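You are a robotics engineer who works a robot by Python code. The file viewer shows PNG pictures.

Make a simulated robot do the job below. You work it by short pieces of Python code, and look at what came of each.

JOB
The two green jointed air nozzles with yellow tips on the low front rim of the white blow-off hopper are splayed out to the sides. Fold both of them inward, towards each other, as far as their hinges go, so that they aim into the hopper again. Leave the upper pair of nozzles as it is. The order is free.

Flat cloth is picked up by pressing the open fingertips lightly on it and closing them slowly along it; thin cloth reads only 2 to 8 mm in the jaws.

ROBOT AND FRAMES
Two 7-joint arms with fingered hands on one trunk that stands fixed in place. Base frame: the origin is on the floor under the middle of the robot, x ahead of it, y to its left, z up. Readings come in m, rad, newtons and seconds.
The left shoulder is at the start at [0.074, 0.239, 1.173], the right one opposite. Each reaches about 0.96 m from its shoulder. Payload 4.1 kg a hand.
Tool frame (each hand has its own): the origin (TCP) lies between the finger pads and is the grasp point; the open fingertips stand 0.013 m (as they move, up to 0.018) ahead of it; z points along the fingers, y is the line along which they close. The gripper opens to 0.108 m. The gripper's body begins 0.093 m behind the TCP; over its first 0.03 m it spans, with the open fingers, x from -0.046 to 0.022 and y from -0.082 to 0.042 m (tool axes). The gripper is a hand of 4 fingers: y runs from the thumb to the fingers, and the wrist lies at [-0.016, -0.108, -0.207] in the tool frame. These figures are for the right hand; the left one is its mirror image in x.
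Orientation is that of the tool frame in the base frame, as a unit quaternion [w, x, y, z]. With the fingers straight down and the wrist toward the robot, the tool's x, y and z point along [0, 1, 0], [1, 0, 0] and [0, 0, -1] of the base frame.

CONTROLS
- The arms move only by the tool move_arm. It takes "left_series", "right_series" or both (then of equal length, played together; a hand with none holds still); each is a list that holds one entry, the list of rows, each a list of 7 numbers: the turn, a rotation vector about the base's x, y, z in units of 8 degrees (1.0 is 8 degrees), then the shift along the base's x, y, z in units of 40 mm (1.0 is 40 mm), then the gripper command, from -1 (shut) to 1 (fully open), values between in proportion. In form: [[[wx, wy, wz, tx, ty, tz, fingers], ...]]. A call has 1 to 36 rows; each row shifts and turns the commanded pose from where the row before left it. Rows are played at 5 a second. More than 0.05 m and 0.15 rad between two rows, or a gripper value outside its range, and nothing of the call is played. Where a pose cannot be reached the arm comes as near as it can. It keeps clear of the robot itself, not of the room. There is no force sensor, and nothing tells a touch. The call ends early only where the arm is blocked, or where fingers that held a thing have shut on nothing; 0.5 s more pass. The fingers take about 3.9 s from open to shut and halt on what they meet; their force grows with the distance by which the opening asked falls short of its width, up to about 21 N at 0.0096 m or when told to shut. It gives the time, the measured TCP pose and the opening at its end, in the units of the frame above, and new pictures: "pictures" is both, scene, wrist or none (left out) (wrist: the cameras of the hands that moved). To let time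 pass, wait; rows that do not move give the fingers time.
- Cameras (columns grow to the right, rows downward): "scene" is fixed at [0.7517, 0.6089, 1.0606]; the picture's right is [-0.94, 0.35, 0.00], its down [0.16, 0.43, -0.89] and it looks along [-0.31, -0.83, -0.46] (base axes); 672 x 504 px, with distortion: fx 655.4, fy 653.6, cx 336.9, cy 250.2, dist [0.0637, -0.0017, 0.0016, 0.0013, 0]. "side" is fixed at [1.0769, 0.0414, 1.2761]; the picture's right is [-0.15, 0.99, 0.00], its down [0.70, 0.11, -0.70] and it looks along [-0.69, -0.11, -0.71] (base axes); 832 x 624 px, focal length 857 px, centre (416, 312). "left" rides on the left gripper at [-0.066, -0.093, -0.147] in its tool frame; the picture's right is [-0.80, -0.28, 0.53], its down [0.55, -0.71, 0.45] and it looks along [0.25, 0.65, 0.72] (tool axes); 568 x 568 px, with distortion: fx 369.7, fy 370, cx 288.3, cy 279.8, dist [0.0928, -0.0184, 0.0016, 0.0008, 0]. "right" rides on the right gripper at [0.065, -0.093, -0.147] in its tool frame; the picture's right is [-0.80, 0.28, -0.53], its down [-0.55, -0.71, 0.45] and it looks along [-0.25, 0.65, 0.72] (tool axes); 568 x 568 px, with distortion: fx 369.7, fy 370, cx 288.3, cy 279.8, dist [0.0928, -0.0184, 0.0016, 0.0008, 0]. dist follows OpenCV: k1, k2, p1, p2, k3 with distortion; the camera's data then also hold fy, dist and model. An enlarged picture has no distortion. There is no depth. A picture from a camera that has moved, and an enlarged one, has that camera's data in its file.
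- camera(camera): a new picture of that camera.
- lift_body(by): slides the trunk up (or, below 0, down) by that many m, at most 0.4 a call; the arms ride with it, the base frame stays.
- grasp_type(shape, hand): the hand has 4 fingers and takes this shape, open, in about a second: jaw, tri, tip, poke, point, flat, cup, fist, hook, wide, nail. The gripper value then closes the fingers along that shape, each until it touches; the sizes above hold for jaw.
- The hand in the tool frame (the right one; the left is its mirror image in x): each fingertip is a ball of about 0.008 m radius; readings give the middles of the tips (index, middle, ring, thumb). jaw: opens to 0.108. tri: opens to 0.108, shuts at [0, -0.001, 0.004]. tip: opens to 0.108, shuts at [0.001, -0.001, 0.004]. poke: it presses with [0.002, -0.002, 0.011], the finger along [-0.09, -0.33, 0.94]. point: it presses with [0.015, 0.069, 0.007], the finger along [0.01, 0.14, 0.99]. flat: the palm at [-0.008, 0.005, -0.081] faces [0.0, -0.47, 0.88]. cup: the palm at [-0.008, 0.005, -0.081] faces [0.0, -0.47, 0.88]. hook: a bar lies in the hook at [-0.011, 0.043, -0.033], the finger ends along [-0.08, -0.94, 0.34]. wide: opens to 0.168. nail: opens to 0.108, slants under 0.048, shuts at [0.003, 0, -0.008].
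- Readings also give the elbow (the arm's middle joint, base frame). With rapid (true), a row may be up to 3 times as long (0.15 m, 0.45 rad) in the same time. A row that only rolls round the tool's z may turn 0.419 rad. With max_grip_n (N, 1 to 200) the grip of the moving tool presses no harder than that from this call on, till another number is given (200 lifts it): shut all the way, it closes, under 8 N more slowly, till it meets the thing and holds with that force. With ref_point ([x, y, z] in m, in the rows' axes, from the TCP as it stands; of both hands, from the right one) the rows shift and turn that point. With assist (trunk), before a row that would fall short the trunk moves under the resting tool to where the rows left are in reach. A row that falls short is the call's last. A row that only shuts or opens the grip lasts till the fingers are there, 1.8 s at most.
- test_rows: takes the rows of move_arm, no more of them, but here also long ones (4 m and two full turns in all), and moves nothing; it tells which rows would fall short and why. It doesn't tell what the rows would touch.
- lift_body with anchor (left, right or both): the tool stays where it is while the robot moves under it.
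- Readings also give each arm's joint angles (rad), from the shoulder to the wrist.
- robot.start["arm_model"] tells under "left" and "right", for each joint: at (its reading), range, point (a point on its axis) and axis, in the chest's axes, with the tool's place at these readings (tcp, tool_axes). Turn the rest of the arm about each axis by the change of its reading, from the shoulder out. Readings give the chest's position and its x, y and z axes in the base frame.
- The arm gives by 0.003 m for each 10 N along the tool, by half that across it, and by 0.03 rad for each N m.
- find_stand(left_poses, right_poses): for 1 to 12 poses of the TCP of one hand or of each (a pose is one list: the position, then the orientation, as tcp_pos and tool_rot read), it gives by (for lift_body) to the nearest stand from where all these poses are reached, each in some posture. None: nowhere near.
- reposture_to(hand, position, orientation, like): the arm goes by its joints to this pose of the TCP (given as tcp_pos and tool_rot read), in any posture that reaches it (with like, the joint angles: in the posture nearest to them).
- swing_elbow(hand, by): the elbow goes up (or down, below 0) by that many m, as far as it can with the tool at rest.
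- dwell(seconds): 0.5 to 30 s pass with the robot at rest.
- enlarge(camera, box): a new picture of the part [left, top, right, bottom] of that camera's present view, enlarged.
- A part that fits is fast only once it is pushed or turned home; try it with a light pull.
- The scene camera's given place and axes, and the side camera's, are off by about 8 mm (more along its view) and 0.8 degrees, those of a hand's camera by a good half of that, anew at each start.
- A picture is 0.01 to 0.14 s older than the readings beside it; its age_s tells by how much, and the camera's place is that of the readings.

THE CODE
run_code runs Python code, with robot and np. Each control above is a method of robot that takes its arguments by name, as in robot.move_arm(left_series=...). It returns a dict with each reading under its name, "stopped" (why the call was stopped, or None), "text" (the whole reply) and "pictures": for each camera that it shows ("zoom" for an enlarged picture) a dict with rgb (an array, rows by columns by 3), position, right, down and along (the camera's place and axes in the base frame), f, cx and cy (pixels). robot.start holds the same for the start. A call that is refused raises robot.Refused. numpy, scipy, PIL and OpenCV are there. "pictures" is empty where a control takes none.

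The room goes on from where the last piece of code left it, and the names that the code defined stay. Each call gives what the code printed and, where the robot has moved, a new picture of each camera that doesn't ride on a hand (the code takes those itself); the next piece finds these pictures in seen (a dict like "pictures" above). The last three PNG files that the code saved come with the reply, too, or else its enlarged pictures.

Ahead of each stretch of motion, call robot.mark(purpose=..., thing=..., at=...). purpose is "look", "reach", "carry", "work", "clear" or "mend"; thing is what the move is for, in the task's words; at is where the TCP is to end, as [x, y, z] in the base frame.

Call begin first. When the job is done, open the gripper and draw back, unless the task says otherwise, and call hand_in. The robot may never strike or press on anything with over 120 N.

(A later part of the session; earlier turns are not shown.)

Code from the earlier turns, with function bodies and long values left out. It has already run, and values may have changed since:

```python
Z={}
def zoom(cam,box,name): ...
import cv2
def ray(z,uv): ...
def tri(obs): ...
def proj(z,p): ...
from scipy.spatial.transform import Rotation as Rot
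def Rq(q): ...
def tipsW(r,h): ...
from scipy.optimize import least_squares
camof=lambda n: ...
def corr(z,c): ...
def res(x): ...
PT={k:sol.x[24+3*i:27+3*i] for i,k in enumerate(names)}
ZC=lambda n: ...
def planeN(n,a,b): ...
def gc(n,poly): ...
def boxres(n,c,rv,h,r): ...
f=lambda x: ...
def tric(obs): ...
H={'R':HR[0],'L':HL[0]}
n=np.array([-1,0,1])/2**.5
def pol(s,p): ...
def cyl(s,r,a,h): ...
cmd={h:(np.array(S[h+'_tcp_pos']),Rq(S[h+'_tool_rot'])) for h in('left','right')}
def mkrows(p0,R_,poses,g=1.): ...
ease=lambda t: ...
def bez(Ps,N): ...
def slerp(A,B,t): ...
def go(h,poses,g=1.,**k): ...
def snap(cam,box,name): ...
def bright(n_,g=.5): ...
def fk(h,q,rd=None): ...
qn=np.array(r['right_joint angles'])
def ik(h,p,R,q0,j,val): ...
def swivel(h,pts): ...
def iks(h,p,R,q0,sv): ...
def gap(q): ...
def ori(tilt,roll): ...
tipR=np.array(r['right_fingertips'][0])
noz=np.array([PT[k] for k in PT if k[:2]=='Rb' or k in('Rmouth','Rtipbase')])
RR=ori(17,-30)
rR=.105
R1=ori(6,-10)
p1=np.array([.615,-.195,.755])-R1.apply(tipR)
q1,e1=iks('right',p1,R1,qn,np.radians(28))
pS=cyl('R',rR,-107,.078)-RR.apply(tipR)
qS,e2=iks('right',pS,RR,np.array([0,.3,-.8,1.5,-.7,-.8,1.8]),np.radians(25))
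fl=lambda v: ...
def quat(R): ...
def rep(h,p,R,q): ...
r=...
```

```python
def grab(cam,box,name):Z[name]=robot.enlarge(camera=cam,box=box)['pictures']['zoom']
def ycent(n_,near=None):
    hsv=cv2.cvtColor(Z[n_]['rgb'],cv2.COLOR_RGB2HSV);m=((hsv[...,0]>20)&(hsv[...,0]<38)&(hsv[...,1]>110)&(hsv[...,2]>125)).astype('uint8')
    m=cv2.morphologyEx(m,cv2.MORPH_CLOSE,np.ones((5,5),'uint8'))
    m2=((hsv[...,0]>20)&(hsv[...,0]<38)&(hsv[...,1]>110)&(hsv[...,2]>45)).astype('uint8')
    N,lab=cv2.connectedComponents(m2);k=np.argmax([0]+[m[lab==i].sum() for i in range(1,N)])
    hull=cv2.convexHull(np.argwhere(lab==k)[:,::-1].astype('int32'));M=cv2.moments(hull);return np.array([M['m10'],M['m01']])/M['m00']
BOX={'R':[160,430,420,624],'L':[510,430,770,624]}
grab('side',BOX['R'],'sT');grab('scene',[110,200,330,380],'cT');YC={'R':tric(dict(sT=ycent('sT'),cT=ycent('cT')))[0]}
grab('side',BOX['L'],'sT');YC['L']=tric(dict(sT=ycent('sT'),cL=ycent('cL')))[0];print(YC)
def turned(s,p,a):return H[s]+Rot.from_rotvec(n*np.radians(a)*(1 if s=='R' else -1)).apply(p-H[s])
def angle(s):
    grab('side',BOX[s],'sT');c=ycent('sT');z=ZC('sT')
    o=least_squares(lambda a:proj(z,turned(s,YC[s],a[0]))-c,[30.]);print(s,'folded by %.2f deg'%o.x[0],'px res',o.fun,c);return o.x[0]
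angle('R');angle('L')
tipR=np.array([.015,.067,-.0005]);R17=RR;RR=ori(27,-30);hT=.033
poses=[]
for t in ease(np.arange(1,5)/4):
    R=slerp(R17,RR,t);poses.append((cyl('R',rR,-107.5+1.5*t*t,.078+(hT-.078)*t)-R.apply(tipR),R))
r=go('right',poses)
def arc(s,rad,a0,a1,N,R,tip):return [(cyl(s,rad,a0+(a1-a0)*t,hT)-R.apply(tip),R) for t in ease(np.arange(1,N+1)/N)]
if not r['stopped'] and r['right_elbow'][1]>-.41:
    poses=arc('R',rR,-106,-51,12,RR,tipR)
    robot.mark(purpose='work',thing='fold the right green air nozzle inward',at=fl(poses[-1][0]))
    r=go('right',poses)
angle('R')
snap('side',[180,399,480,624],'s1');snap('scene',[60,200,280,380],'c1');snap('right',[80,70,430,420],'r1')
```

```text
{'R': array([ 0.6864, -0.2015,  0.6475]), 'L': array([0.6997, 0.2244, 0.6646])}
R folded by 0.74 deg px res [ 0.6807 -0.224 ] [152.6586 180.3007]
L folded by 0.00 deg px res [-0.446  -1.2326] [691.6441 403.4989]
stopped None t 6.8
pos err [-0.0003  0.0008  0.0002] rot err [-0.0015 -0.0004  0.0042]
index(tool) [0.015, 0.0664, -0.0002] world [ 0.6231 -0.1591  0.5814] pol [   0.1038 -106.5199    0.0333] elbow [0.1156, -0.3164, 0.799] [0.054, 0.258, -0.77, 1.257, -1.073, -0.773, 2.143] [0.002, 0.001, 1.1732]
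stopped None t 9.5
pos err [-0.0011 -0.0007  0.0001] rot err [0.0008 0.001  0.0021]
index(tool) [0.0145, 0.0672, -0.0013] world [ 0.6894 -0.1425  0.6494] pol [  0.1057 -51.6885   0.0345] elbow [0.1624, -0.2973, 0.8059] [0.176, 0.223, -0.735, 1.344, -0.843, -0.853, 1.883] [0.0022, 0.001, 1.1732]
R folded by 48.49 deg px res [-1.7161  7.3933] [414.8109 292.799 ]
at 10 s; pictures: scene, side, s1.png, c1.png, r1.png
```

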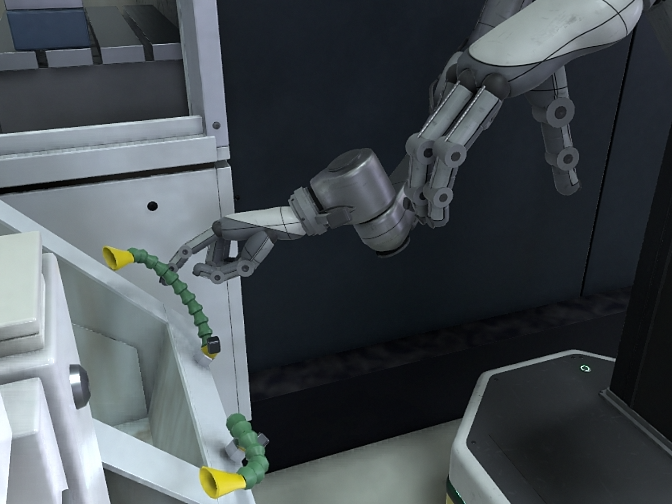

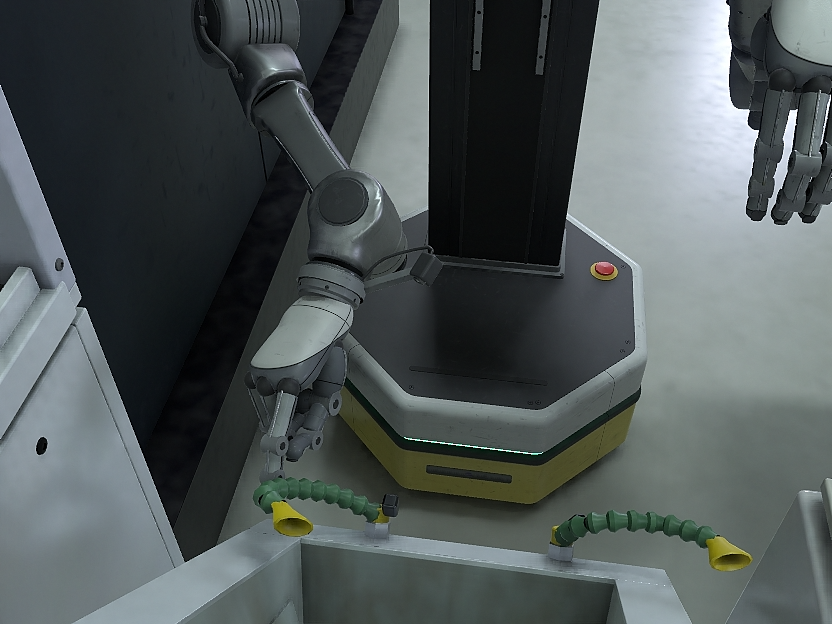

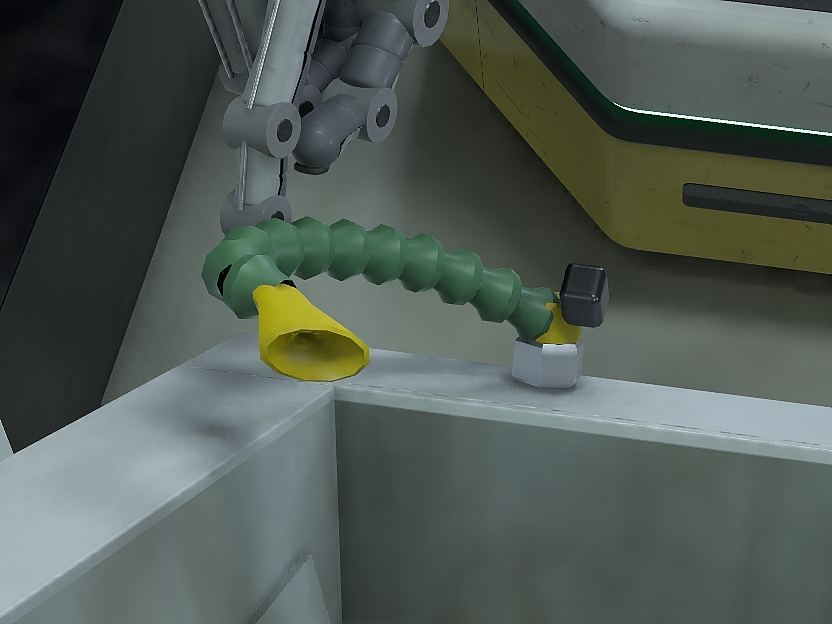

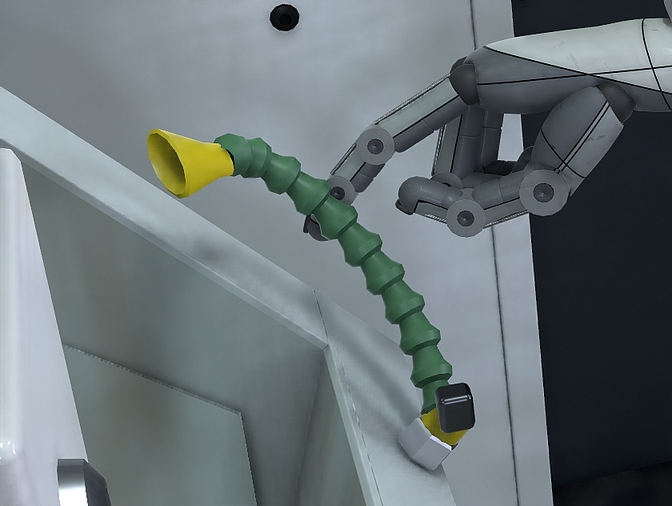

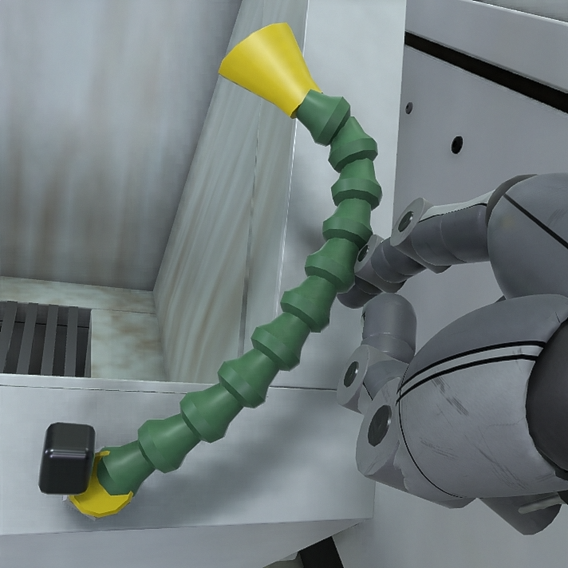

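```python
poses=arc('R',rR,-51,-46,3,RR,tipR)
robot.mark(purpose='work',thing='fold the right green air nozzle inward to its stop',at=fl(poses[-1][0]))
r=go('right',poses);angle('R')
snap('side',[180,399,480,624],'s1');snap('right',[80,70,430,420],'r1')
```

```text
stopped None t 10.5
pos err [-0.0004  0.0009  0.0008] rot err [ 0.0012 -0.0019 -0.0016]
index(tool) [0.015, 0.0682, 0.0003] world [ 0.6966 -0.1348  0.6543] pol [  0.1055 -45.4712   0.0328] elbow [0.1679, -0.2945, 0.8034] [0.188, 0.209, -0.733, 1.342, -0.834, -0.866, 1.869] [0.0022, 0.0011, 1.1731]
R folded by 53.71 deg px res [-1.7757  8.8729] [467.9518 302.7657]
at 11 s; pictures: scene, side, s1.png, r1.png
```

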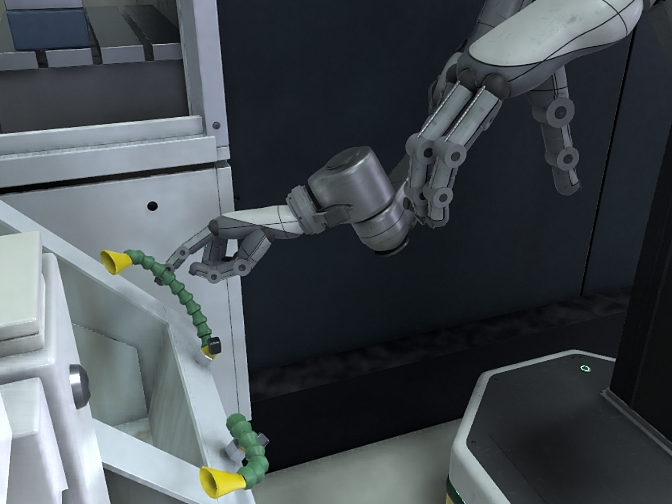

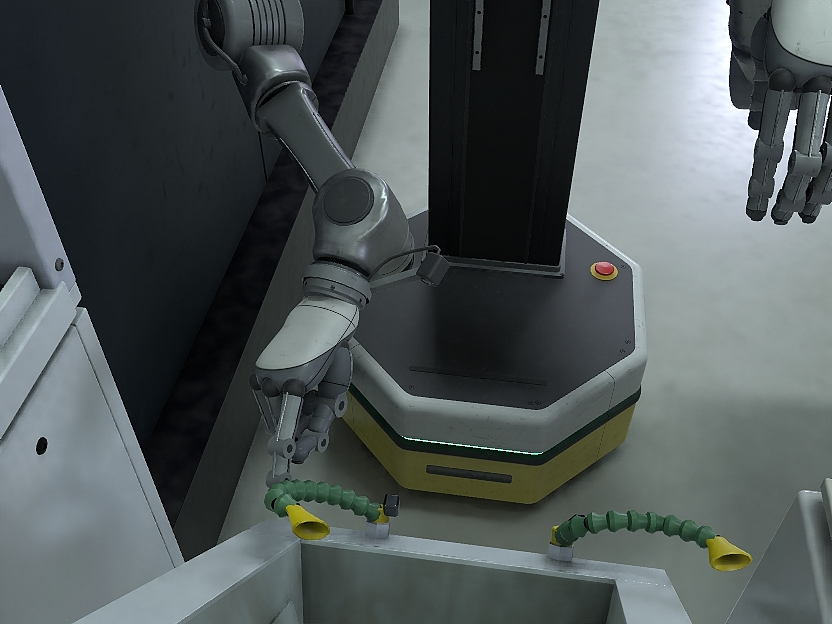

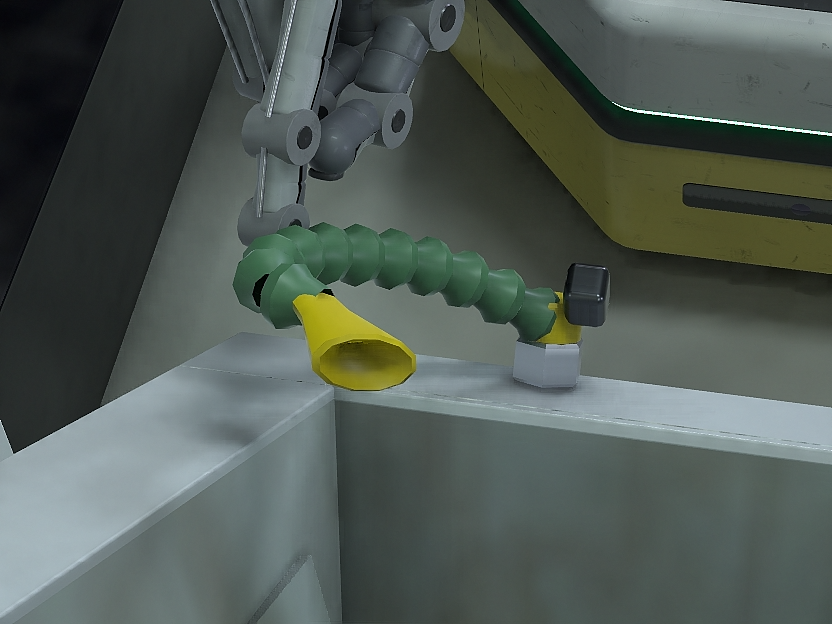

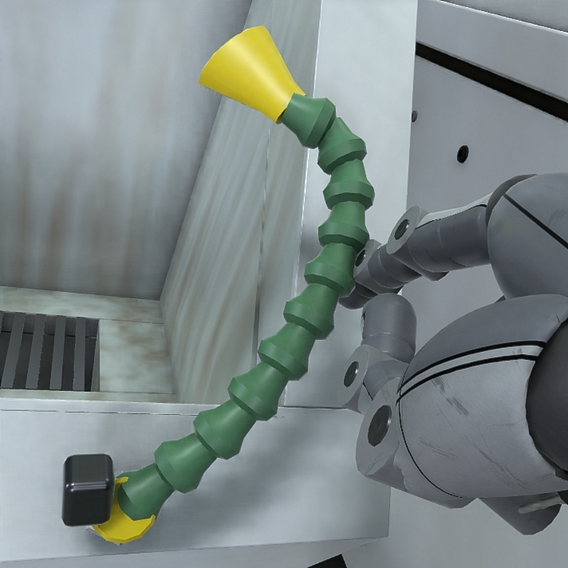

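```python
def arc2(s,rad,a0,a1,N,Rf,tip):
    out=[]
    for t in ease(np.arange(1,N+1)/N):
        a=a0+(a1-a0)*t;R=Rf(a);out.append((cyl(s,rad,a,hT)-R.apply(tip),R))
    return out
RfR=lambda a:ori(27,-30+(a+46)*.8)
aR=-46;last=53.71
for i in range(5):
    poses=arc2('R',rR,aR,aR+6,2,RfR,tipR);aR+=6
    robot.mark(purpose='work',thing='fold the right green air nozzle inward to its stop',at=fl(poses[-1][0]))
    r=go('right',poses);a=angle('R');d=a-last;last=a
    if r['stopped'] or d<4.8:break
print(aR)
snap('side',[180,399,480,624],'s1');snap('right',[80,70,430,420],'r1')
```

```text
stopped None t 11.3
pos err [0.     0.0007 0.0011] rot err [ 0.0046 -0.0005 -0.002 ]
index(tool) [0.015, 0.067, 0.0001] world [ 0.7012 -0.1266  0.6595] pol [  0.1051 -39.5941   0.0332] elbow [0.1741, -0.2987, 0.8073] [0.208, 0.227, -0.752, 1.347, -0.817, -0.857, 1.803] [0.0022, 0.001, 1.1731]
R folded by 59.22 deg px res [-1.7415 10.2688] [527.4902 312.3606]
stopped None t 12.2
pos err [ 0.0001 -0.0009 -0.0003] rot err [ 0.0003 -0.0057 -0.0041]
index(tool) [0.0151, 0.0679, 0.0001] world [ 0.7066 -0.1196  0.6635] pol [  0.1062 -34.4002   0.0323] elbow [0.1835, -0.3069, 0.8092] [0.234, 0.253, -0.791, 1.349, -0.806, -0.855, 1.759] [0.0022, 0.001, 1.1732]
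R folded by 64.48 deg px res [-1.6753 11.7575] [586.9389 320.1459]
stopped None t 12.9
pos err [-0.      0.0008 -0.0003] rot err [ 0.0028  0.003  -0.0056]
index(tool) [0.0156, 0.0673, -0.0004] world [ 0.7102 -0.108   0.6673] pol [  0.1047 -27.5595   0.0324] elbow [0.1934, -0.3131, 0.8157] [0.257, 0.269, -0.815, 1.358, -0.771, -0.852, 1.682] [0.0049, -0.0, 1.1726]
R folded by 70.11 deg px res [-1.4913 12.9823] [652.2078 327.3349]
stopped None t 13.8
pos err [0.0003 0.0004 0.0006] rot err [ 0.0024  0.0042 -0.0057]
index(tool) [0.0156, 0.0673, -0.0004] world [ 0.7138 -0.0984  0.6714] pol [  0.1057 -21.5472   0.0328] elbow [0.2014, -0.3182, 0.8199] [0.278, 0.284, -0.84, 1.361, -0.752, -0.845, 1.616] [0.0049, -0.0, 1.1726]
R folded by 75.87 deg px res [-2.5933 29.7331] [721.2176 317.4436]
stopped None t 14.8
pos err [-0.0001 -0.001   0.0002] rot err [-0.0003 -0.0004 -0.0028]
index(tool) [0.0156, 0.0673, -0.0004] world [ 0.7157 -0.0892  0.6737] pol [  0.1055 -16.2648   0.033 ] elbow [0.2077, -0.3201, 0.8223] [0.298, 0.3, -0.866, 1.365, -0.738, -0.831, 1.553] [0.0049, -0.0001, 1.1726]
R folded by 80.87 deg px res [-1.0907 17.2837] [778.542  334.3174]
-16
at 15 s; pictures: scene, side, s1.png, r1.png
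```

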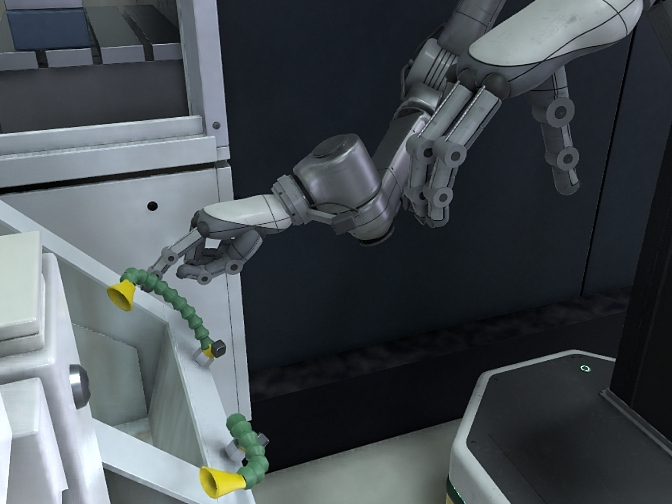

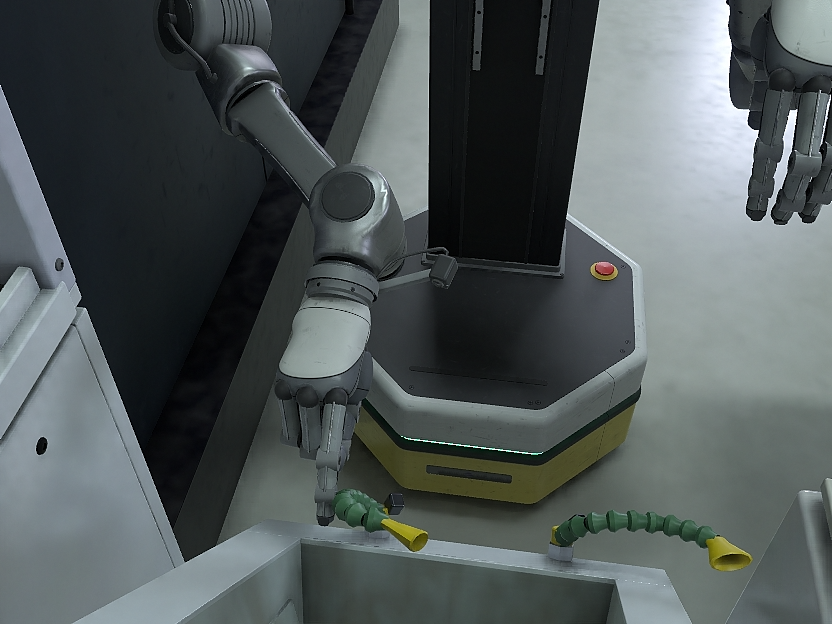

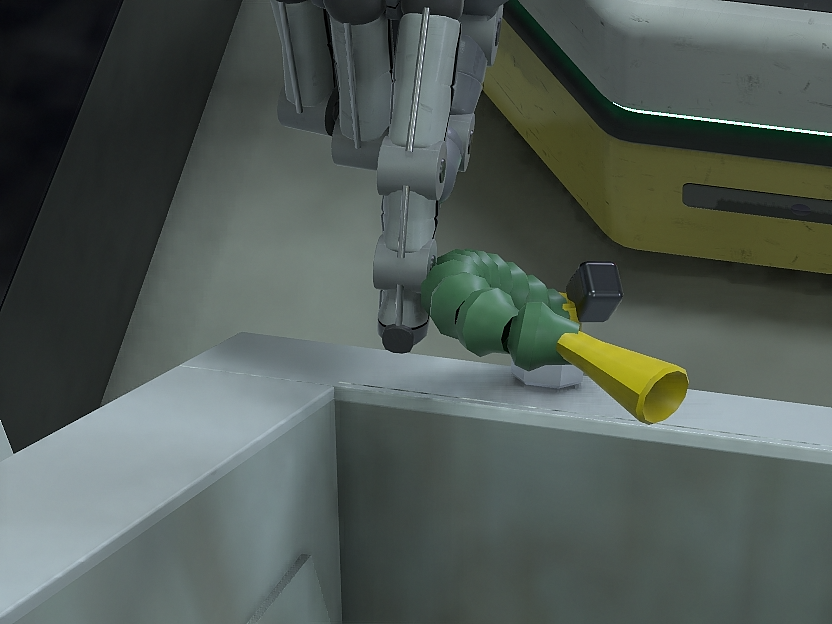

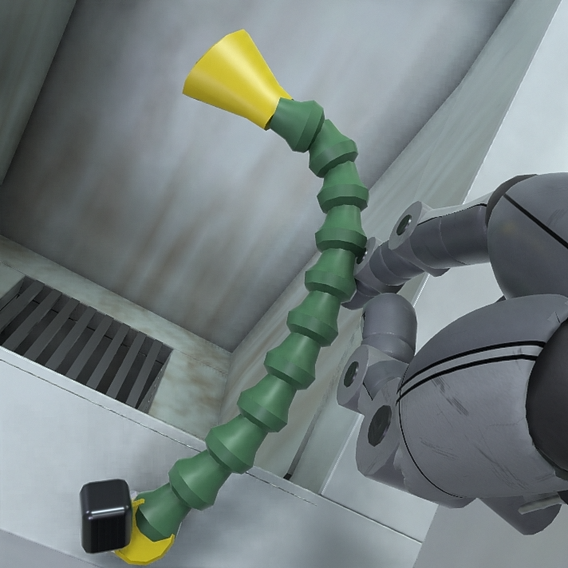

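```python
def body(s):
    pts=[(PT[f'{s}b{i}'],.0082) for i in range(1,11)]
    a,b=PT[s+'tipbase'],PT[s+'mouth'];d=(b-a)/np.linalg.norm(b-a);w=np.cross(d,n);w/=np.linalg.norm(w)
    for t in np.linspace(0,1,6):
        for k in(-1,0,1):pts.append((a+(b-a)*t*.95+k*w*(.004+.009*t),.002))
    return np.array([p for p,_ in pts]),np.array([x for _,x in pts])
BR,BL=body('R'),body('L')
def clear(aR_,aL_):
    A=turned('R',BR[0],aR_);B=turned('L',BL[0],aL_);d=A[:,None]-B[None];d=d-(d@n)[...,None]*n
    return (np.linalg.norm(d,axis=2)-BR[1][:,None]-BL[1][None]).min()
aa=np.arange(60,121,5);print('L->',aa)
for a in(80,85,90,95,100,105,110):print(a,[int(round(clear(a,b)*1000)) for b in aa])
tipL=np.array([-.015,.067,-.0005]);rL=.100
RfL=lambda a:ori(27,-5-35*(82-a)/108)
p0,Q0=np.array(r['left_tcp_pos']),Rq(r['left_tool_rot']);print(p0,cmd['left'][0]);p0,Q0=cmd['left'];t0=p0+Q0.apply(tipL)
preL=cyl('L',rL,82,hT)
pts,e=bez([t0,t0+[.01,0,-.08],preL+.10*n,preL],13)
appL=[(p-slerp(Q0,RfL(82),min(1,x/.85)).apply(tipL),slerp(Q0,RfL(82),min(1,x/.85))) for p,x in zip(pts,e)]
swL=arc2('L',rL,82,-28,18,RfL,tipL)
print([round(float((np.linalg.norm(BL[0]-p,axis=1)-BL[1]).min()),3) for p in pts])
print('right cam',cmd['right'][0]+cmd['right'][1].apply([.065,-.093,-.147]),'left cam',[p+R.apply([-.066,-.093,-.147]) for p,R in swL[-9::4]])
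print(robot.test_rows(left_series=[mkrows(p0,Q0,appL+swL)])['text'])
```

```text
L-> [ 60  65  70  75  80  85  90  95 100 105 110 115 120]
80 [80, 68, 56, 46, 39, 30, 20, 18, 24, 34, 43, 36, 29]
85 [68, 55, 44, 33, 26, 17, 7, 10, 20, 30, 35, 29, 23]
90 [57, 44, 32, 21, 13, 4, -2, 5, 16, 27, 26, 22, 17]
95 [47, 34, 23, 10, 0, -2, -1, 2, 13, 20, 18, 15, 12]
100 [35, 24, 12, 0, 0, -3, -3, 0, 10, 11, 10, 8, 6]
105 [24, 12, -1, 0, -3, -3, -10, -3, 1, 2, 1, 1, 0]
110 [20, 11, 4, -1, -3, -9, -6, -8, -8, -8, -7, -6, -5]
[0.4712 0.2206 0.8756] [0.4712 0.2206 0.8746]
[0.252, 0.24, 0.22, 0.196, 0.169, 0.139, 0.108, 0.078, 0.051, 0.03, 0.021, 0.021, 0.023]
right cam [ 0.5105 -0.0276  0.7355] left cam [array([0.4922, 0.1371, 0.7176]), array([0.4949, 0.1033, 0.7203]), array([0.4902, 0.0898, 0.7157])]
every row is in reach
left fingertips at the last pose, as now bent (base frame): [[0.704, 0.069, 0.662], [0.714, 0.083, 0.671], [0.72, 0.095, 0.683], [0.622, 0.156, 0.636]]
at 15 s; pictures: scene, side
```

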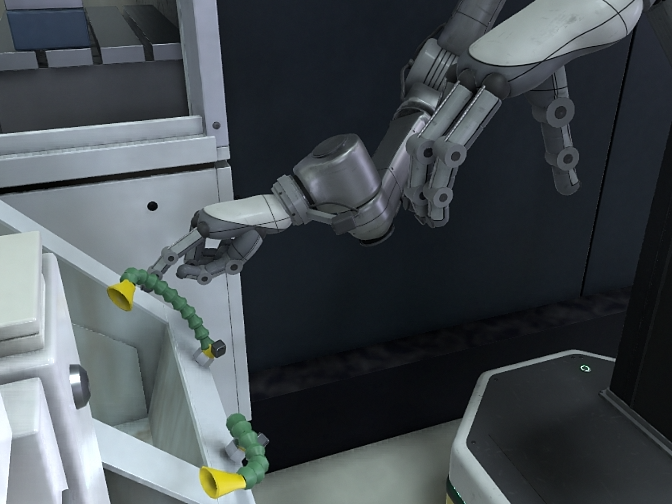

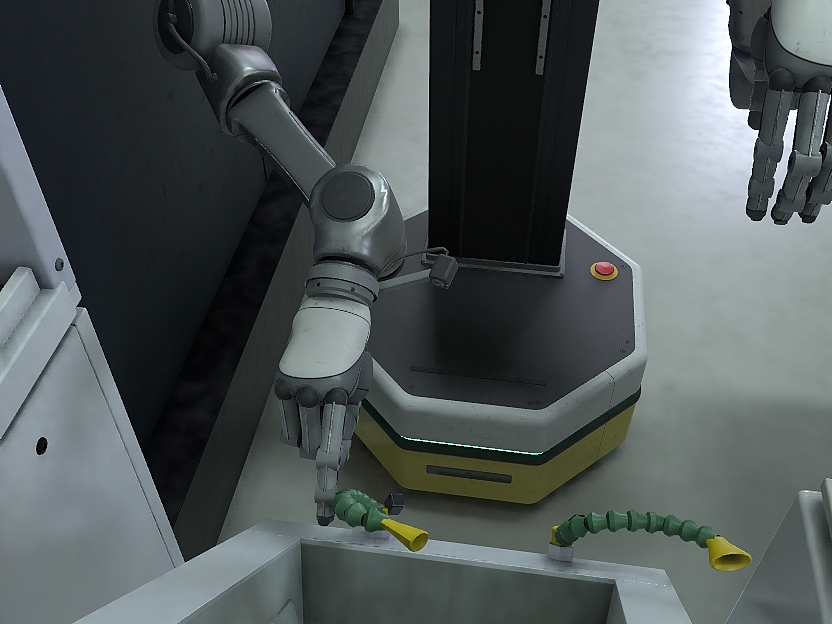

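```python
RfL=lambda a:ori(23,-5-35*(82-a)/108)
appL=[(p-slerp(Q0,RfL(82),min(1,x/.85)).apply(tipL),slerp(Q0,RfL(82),min(1,x/.85))) for p,x in zip(pts,e)]
robot.mark(purpose='reach',thing='left green air nozzle on the low front rim',at=fl(appL[-1][0]))
r=robot.grasp_type(shape='point',hand='left');print(r['left_fingertips'])
t=robot.test_rows(left_series=[mkrows(p0,Q0,appL+arc2('L',rL,82,-28,18,RfL,tipL))])['text'];print(t)
if t.startswith('every row'): r=go('left',appL)
print(r['right_tcp_pos'],cmd['right'][0])
snap('side',[500,380,800,605],'s1');snap('scene',[170,324,410,504],'c1');snap('left',[160,70,510,420],'l1')
```

```text
[[-0.0154, 0.0695, -0.0004], [0.0102, -0.0084, -0.0584], [0.0271, -0.0112, -0.0645], [-0.0103, 0.0358, -0.029]]
every row is in reach
left fingertips at the last pose, as now bent (base frame): [[0.705, 0.058, 0.666], [0.632, 0.11, 0.708], [0.635, 0.123, 0.72], [0.669, 0.075, 0.684]]
stopped None t 20.2
pos err [-0.0005  0.0018  0.0012] rot err [-0.002   0.0024 -0.0041]
index(tool) [-0.0149, 0.068, 0.0003] world [0.6527 0.2065 0.6112] pol [ 0.1017 81.5383  0.033 ] elbow [0.0826, 0.2948, 0.7946] [-0.038, 0.182, -0.361, 1.471, -0.499, -0.429, 0.698] [0.0047, -0.0001, 1.1726]
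[0.6559, -0.097, 0.6418] [ 0.6551 -0.0968  0.6417]
at 20 s; pictures: scene, side, s1.png, c1.png, l1.png
```

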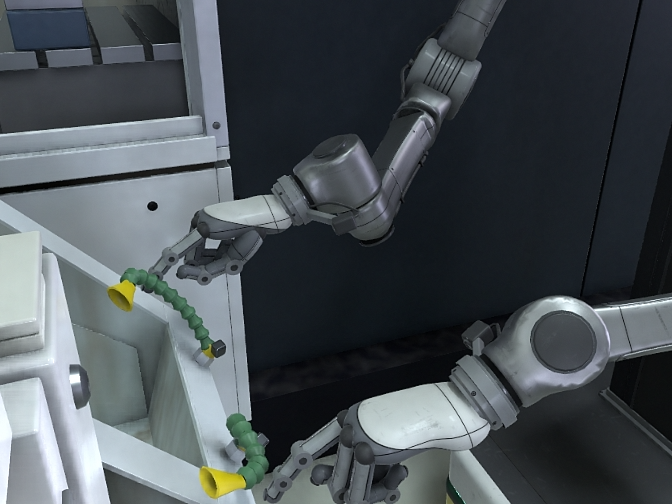

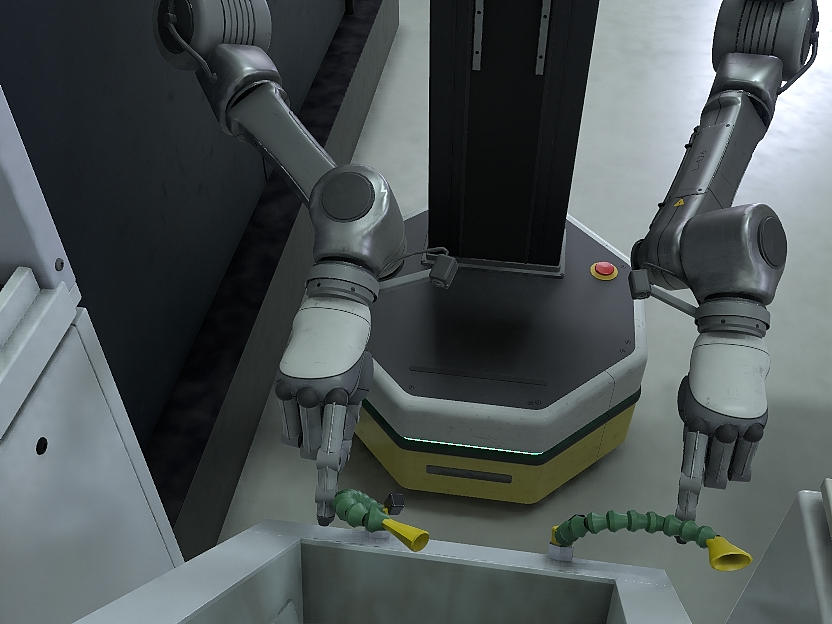

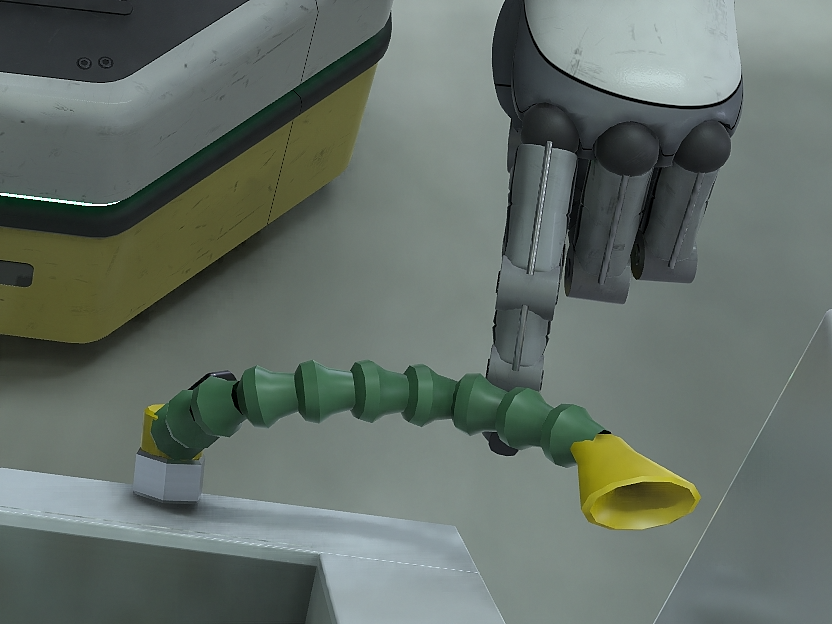

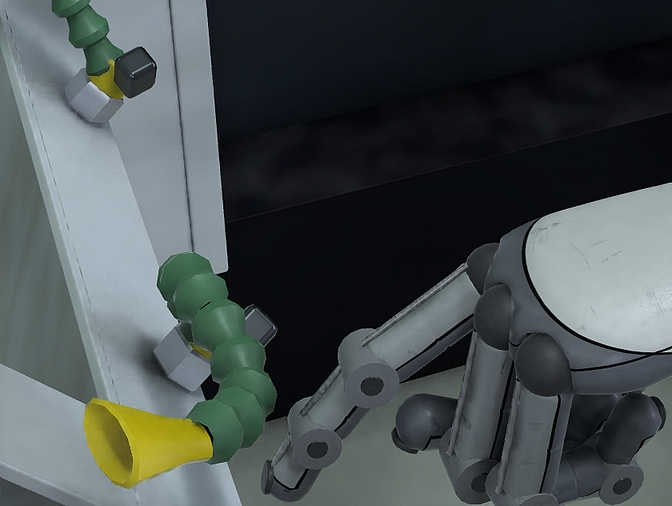

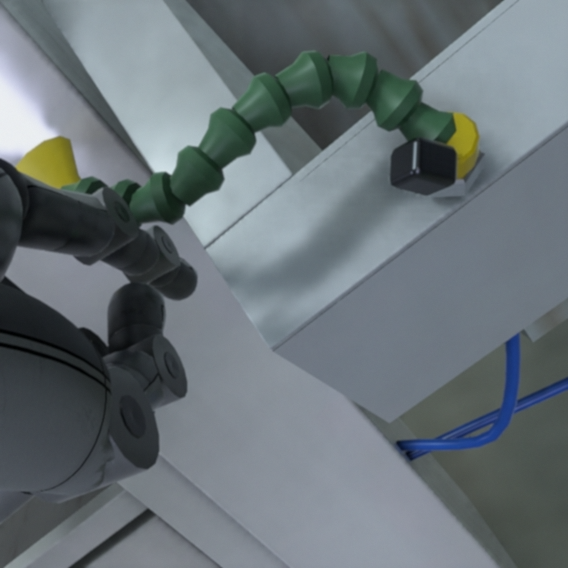

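```python
poses=arc2('L',rL,82,-5,15,RfL,tipL);aL=-5
robot.mark(purpose='work',thing='fold the left green air nozzle inward',at=fl(poses[-1][0]))
r=go('left',poses)
snap('side',[310,399,610,624],'s1');snap('right',[0,0,568,568],'r1');snap('left',[160,20,560,420],'l1')
```

```text
stopped None t 23.7
pos err [0.0001 0.0008 0.0013] rot err [-0.0034  0.0016  0.0052]
index(tool) [-0.0162, 0.0673, 0.0004] world [0.7131 0.0973 0.6713] pol [ 0.1005 -4.9     0.0328] elbow [0.198, 0.3395, 0.8212] [0.265, 0.335, -0.7, 1.522, -0.319, -0.709, 0.449] [0.0053, -0.0001, 1.1722]
at 24 s; pictures: scene, side, s1.png, r1.png, l1.png
```

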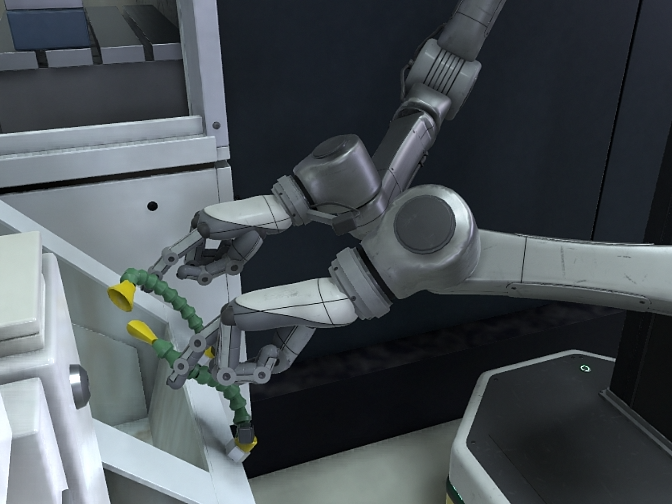

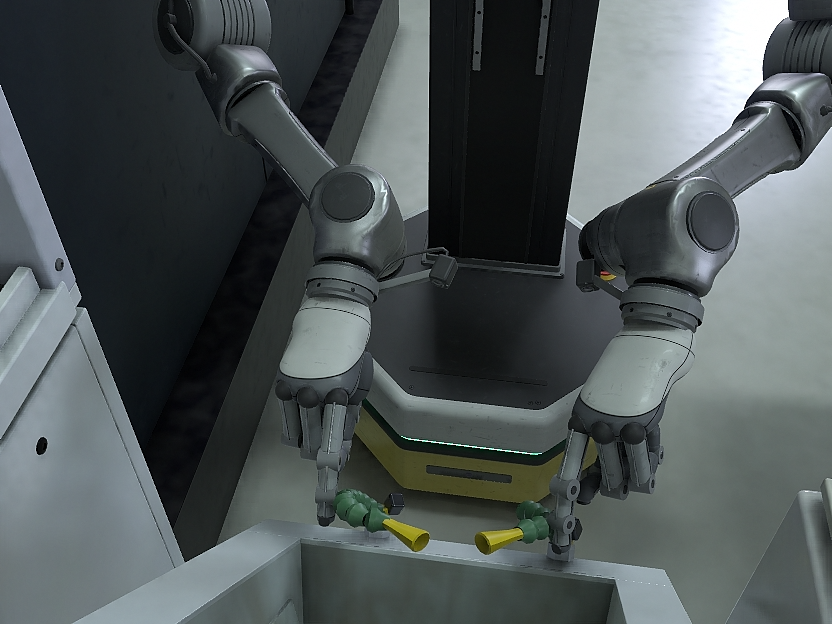

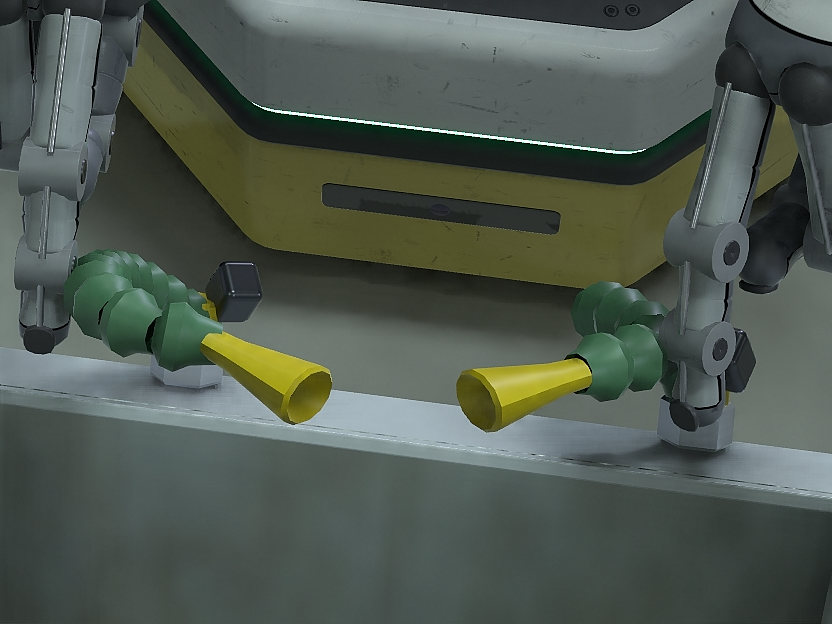

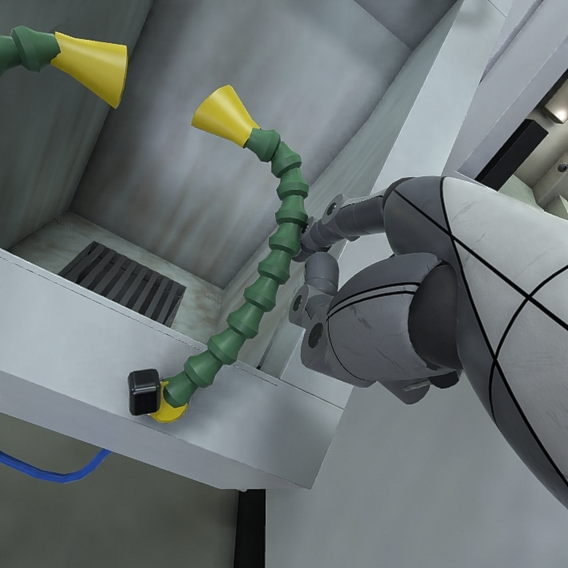

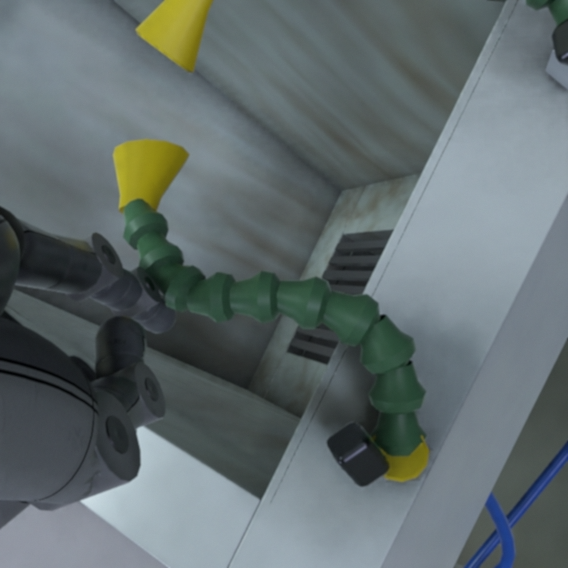

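```python
def ycomps(n_):
    hsv=cv2.cvtColor(Z[n_]['rgb'],cv2.COLOR_RGB2HSV);m=((hsv[...,0]>20)&(hsv[...,0]<38)&(hsv[...,1]>100)&(hsv[...,2]>60)).astype('uint8')
    N,lab,st,ce=cv2.connectedComponentsWithStats(m);return [(ce[i],st[i,4]) for i in range(1,N) if st[i,4]>300]
def angle2(s,cam,guess,box=[0,0,400,400]):
    grab(cam,box,cam[0]+'T' if cam!='scene' else 'cT');nm=cam[0]+'T' if cam!='scene' else 'cT';z=ZC(nm) if cam=='scene' else Z[nm]
    pr=proj(z,turned(s,YC[s],guess));c,A=min(ycomps(nm),key=lambda x:np.linalg.norm(x[0]-pr))
    o=least_squares(lambda a:proj(z,turned(s,YC[s],a[0]))-c,[float(guess)]);print(s,cam,'folded by %.2f'%o.x[0],'res',o.fun,'area',A);return o.x[0]
last=angle2('L','right',80);r_now=angle2('R','right',82)
for i in range(4):
    poses=arc2('L',rL,aL,aL-6,2,RfL,tipL);aL-=6
    robot.mark(purpose='work',thing='fold the left green air nozzle inward to its stop',at=fl(poses[-1][0]))
    r=go('left',poses);a=angle2('L','right',last+5);rr_=angle2('R','right',82);d=a-last;last=a
    if r['stopped'] or d<4.5 or abs(rr_-r_now)>1:break
print(aL)
snap('side',[310,399,610,624],'s1');snap('right',[0,0,400,400],'r1');snap('left',[160,20,560,420],'l1')
```

```text
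L right folded by 78.49 res [10.1179 -8.0776] area 6841
R right folded by 82.39 res [ 2.7532 -7.0879] area 4328
stopped None t 24.6
pos err [-0.0012  0.0004  0.0016] rot err [-0.002   0.0019  0.    ]
index(tool) [-0.014, 0.0661, 0.0] world [0.7103 0.0886 0.6713] pol [ 0.0997 -9.9578  0.0348] elbow [0.2042, 0.3407, 0.823] [0.278, 0.335, -0.723, 1.522, -0.314, -0.721, 0.426] [0.0053, -0.0, 1.1722]
L right folded by 83.45 res [10.3373 -7.073 ] area 6730
R right folded by 82.41 res [ 2.656 -6.866] area 4301
stopped None t 25.5
pos err [-0.0012  0.0003  0.0023] rot err [ 0.0021  0.003  -0.0005]
index(tool) [-0.0163, 0.0701, -0.0006] world [0.7104 0.074  0.6706] pol [  0.1028 -18.0245   0.0342] elbow [0.2071, 0.3349, 0.8257] [0.29, 0.33, -0.744, 1.517, -0.316, -0.731, 0.408] [0.0054, -0.0001, 1.1722]
L right folded by 89.80 res [11.1681 -6.0865] area 6548
R right folded by 82.45 res [ 2.7991 -7.2314] area 4277
stopped None t 26.4
pos err [-0.0005  0.0006  0.003 ] rot err [0.0027 0.0044 0.0028]
index(tool) [-0.0143, 0.0669, -0.0004] world [0.7072 0.0681 0.6686] pol [  0.1014 -21.8329   0.035 ] elbow [0.2094, 0.3329, 0.8279] [0.298, 0.323, -0.763, 1.511, -0.314, -0.742, 0.391] [0.0054, -0.0002, 1.1723]
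L right folded by 95.33 res [11.5706 -4.9764] area 6445
R right folded by 82.49 res [ 2.8895 -7.4887] area 4221
stopped None t 27.9
pos err [-0.001   0.0001  0.002 ] rot err [-0.0047 -0.0031  0.0012]
index(tool) [-0.0151, 0.0684, -0.0007] world [0.7039 0.0565 0.6653] pol [  0.1021 -28.8647   0.0351] elbow [0.2127, 0.3296, 0.8252] [0.3, 0.316, -0.777, 1.503, -0.332, -0.733, 0.38] [0.0054, -0.0, 1.1722]
L right folded by 101.07 res [11.3396 -3.5653] area 6369
R right folded by 82.47 res [ 2.9305 -7.5674] area 4171
-29
at 28 s; pictures: scene, side, s1.png, r1.png, l1.png
```

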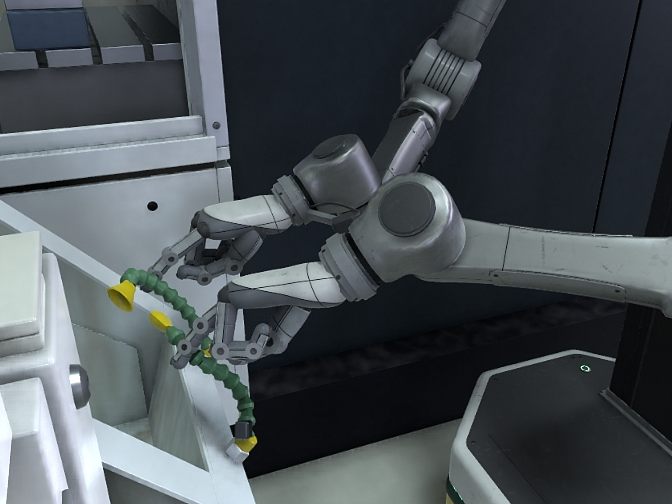

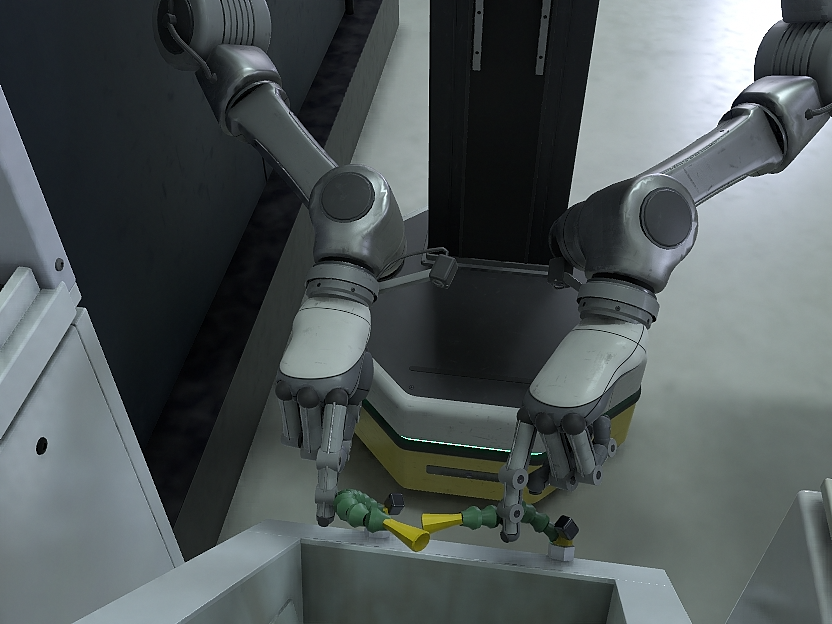

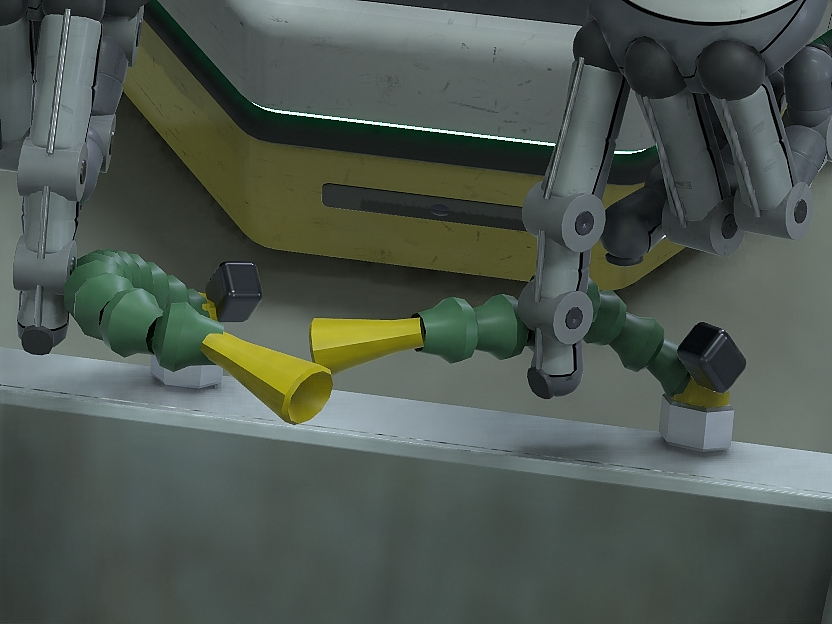

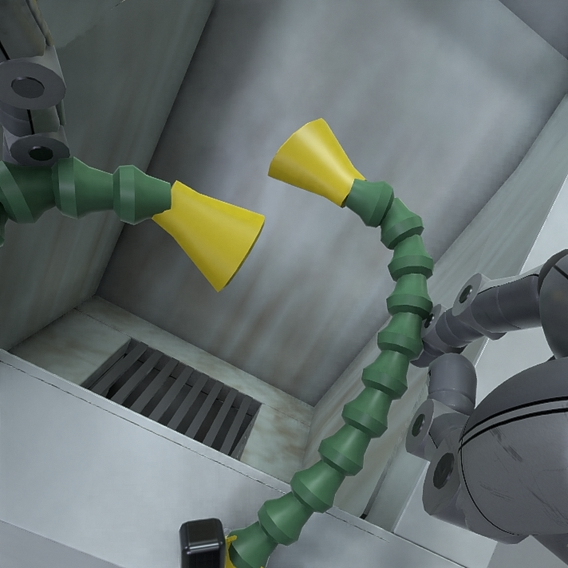

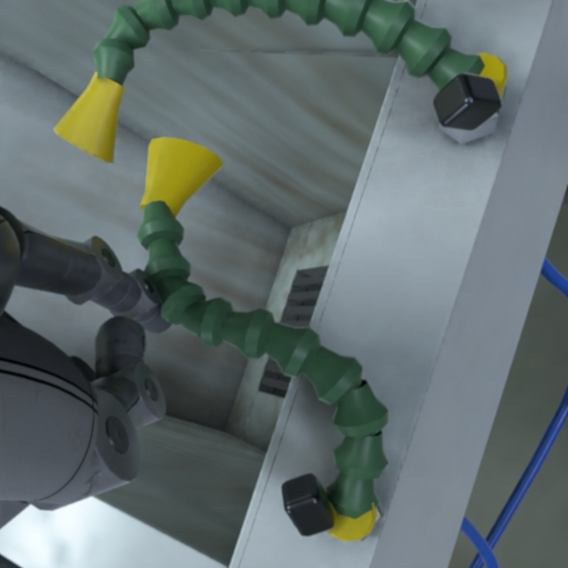

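```python
RfL2=lambda a:ori(23,-5-35*111/108+(a+29)*.8)
for i in range(3):
    poses=arc2('L',rL,aL,aL-5,2,RfL2,tipL);aL-=5
    robot.mark(purpose='work',thing='fold the left green air nozzle inward to its stop',at=fl(poses[-1][0]))
    r=go('left',poses);a=angle2('L','right',last+3);d=a-last;last=a
    if r['stopped'] or d<3.7:break
print(aL)
snap('side',[310,399,610,624],'s1');snap('right',[0,0,400,400],'r1');snap('left',[160,20,560,420],'l1')
```

```text
stopped None t 28.7
pos err [-0.0002  0.0039  0.0032] rot err [-0.0104 -0.0017  0.0133]
index(tool) [-0.0111, 0.0674, 0.001] world [0.7042 0.0574 0.6638] pol [  0.101  -28.6632   0.0338] elbow [0.2192, 0.3335, 0.8301] [0.319, 0.33, -0.806, 1.506, -0.312, -0.749, 0.344] [0.0047, 0.0011, 1.1717]
L right folded by 101.06 res [11.1892 -3.5217] area 6365
-34
at 29 s; pictures: scene, side, s1.png, r1.png, l1.png
```

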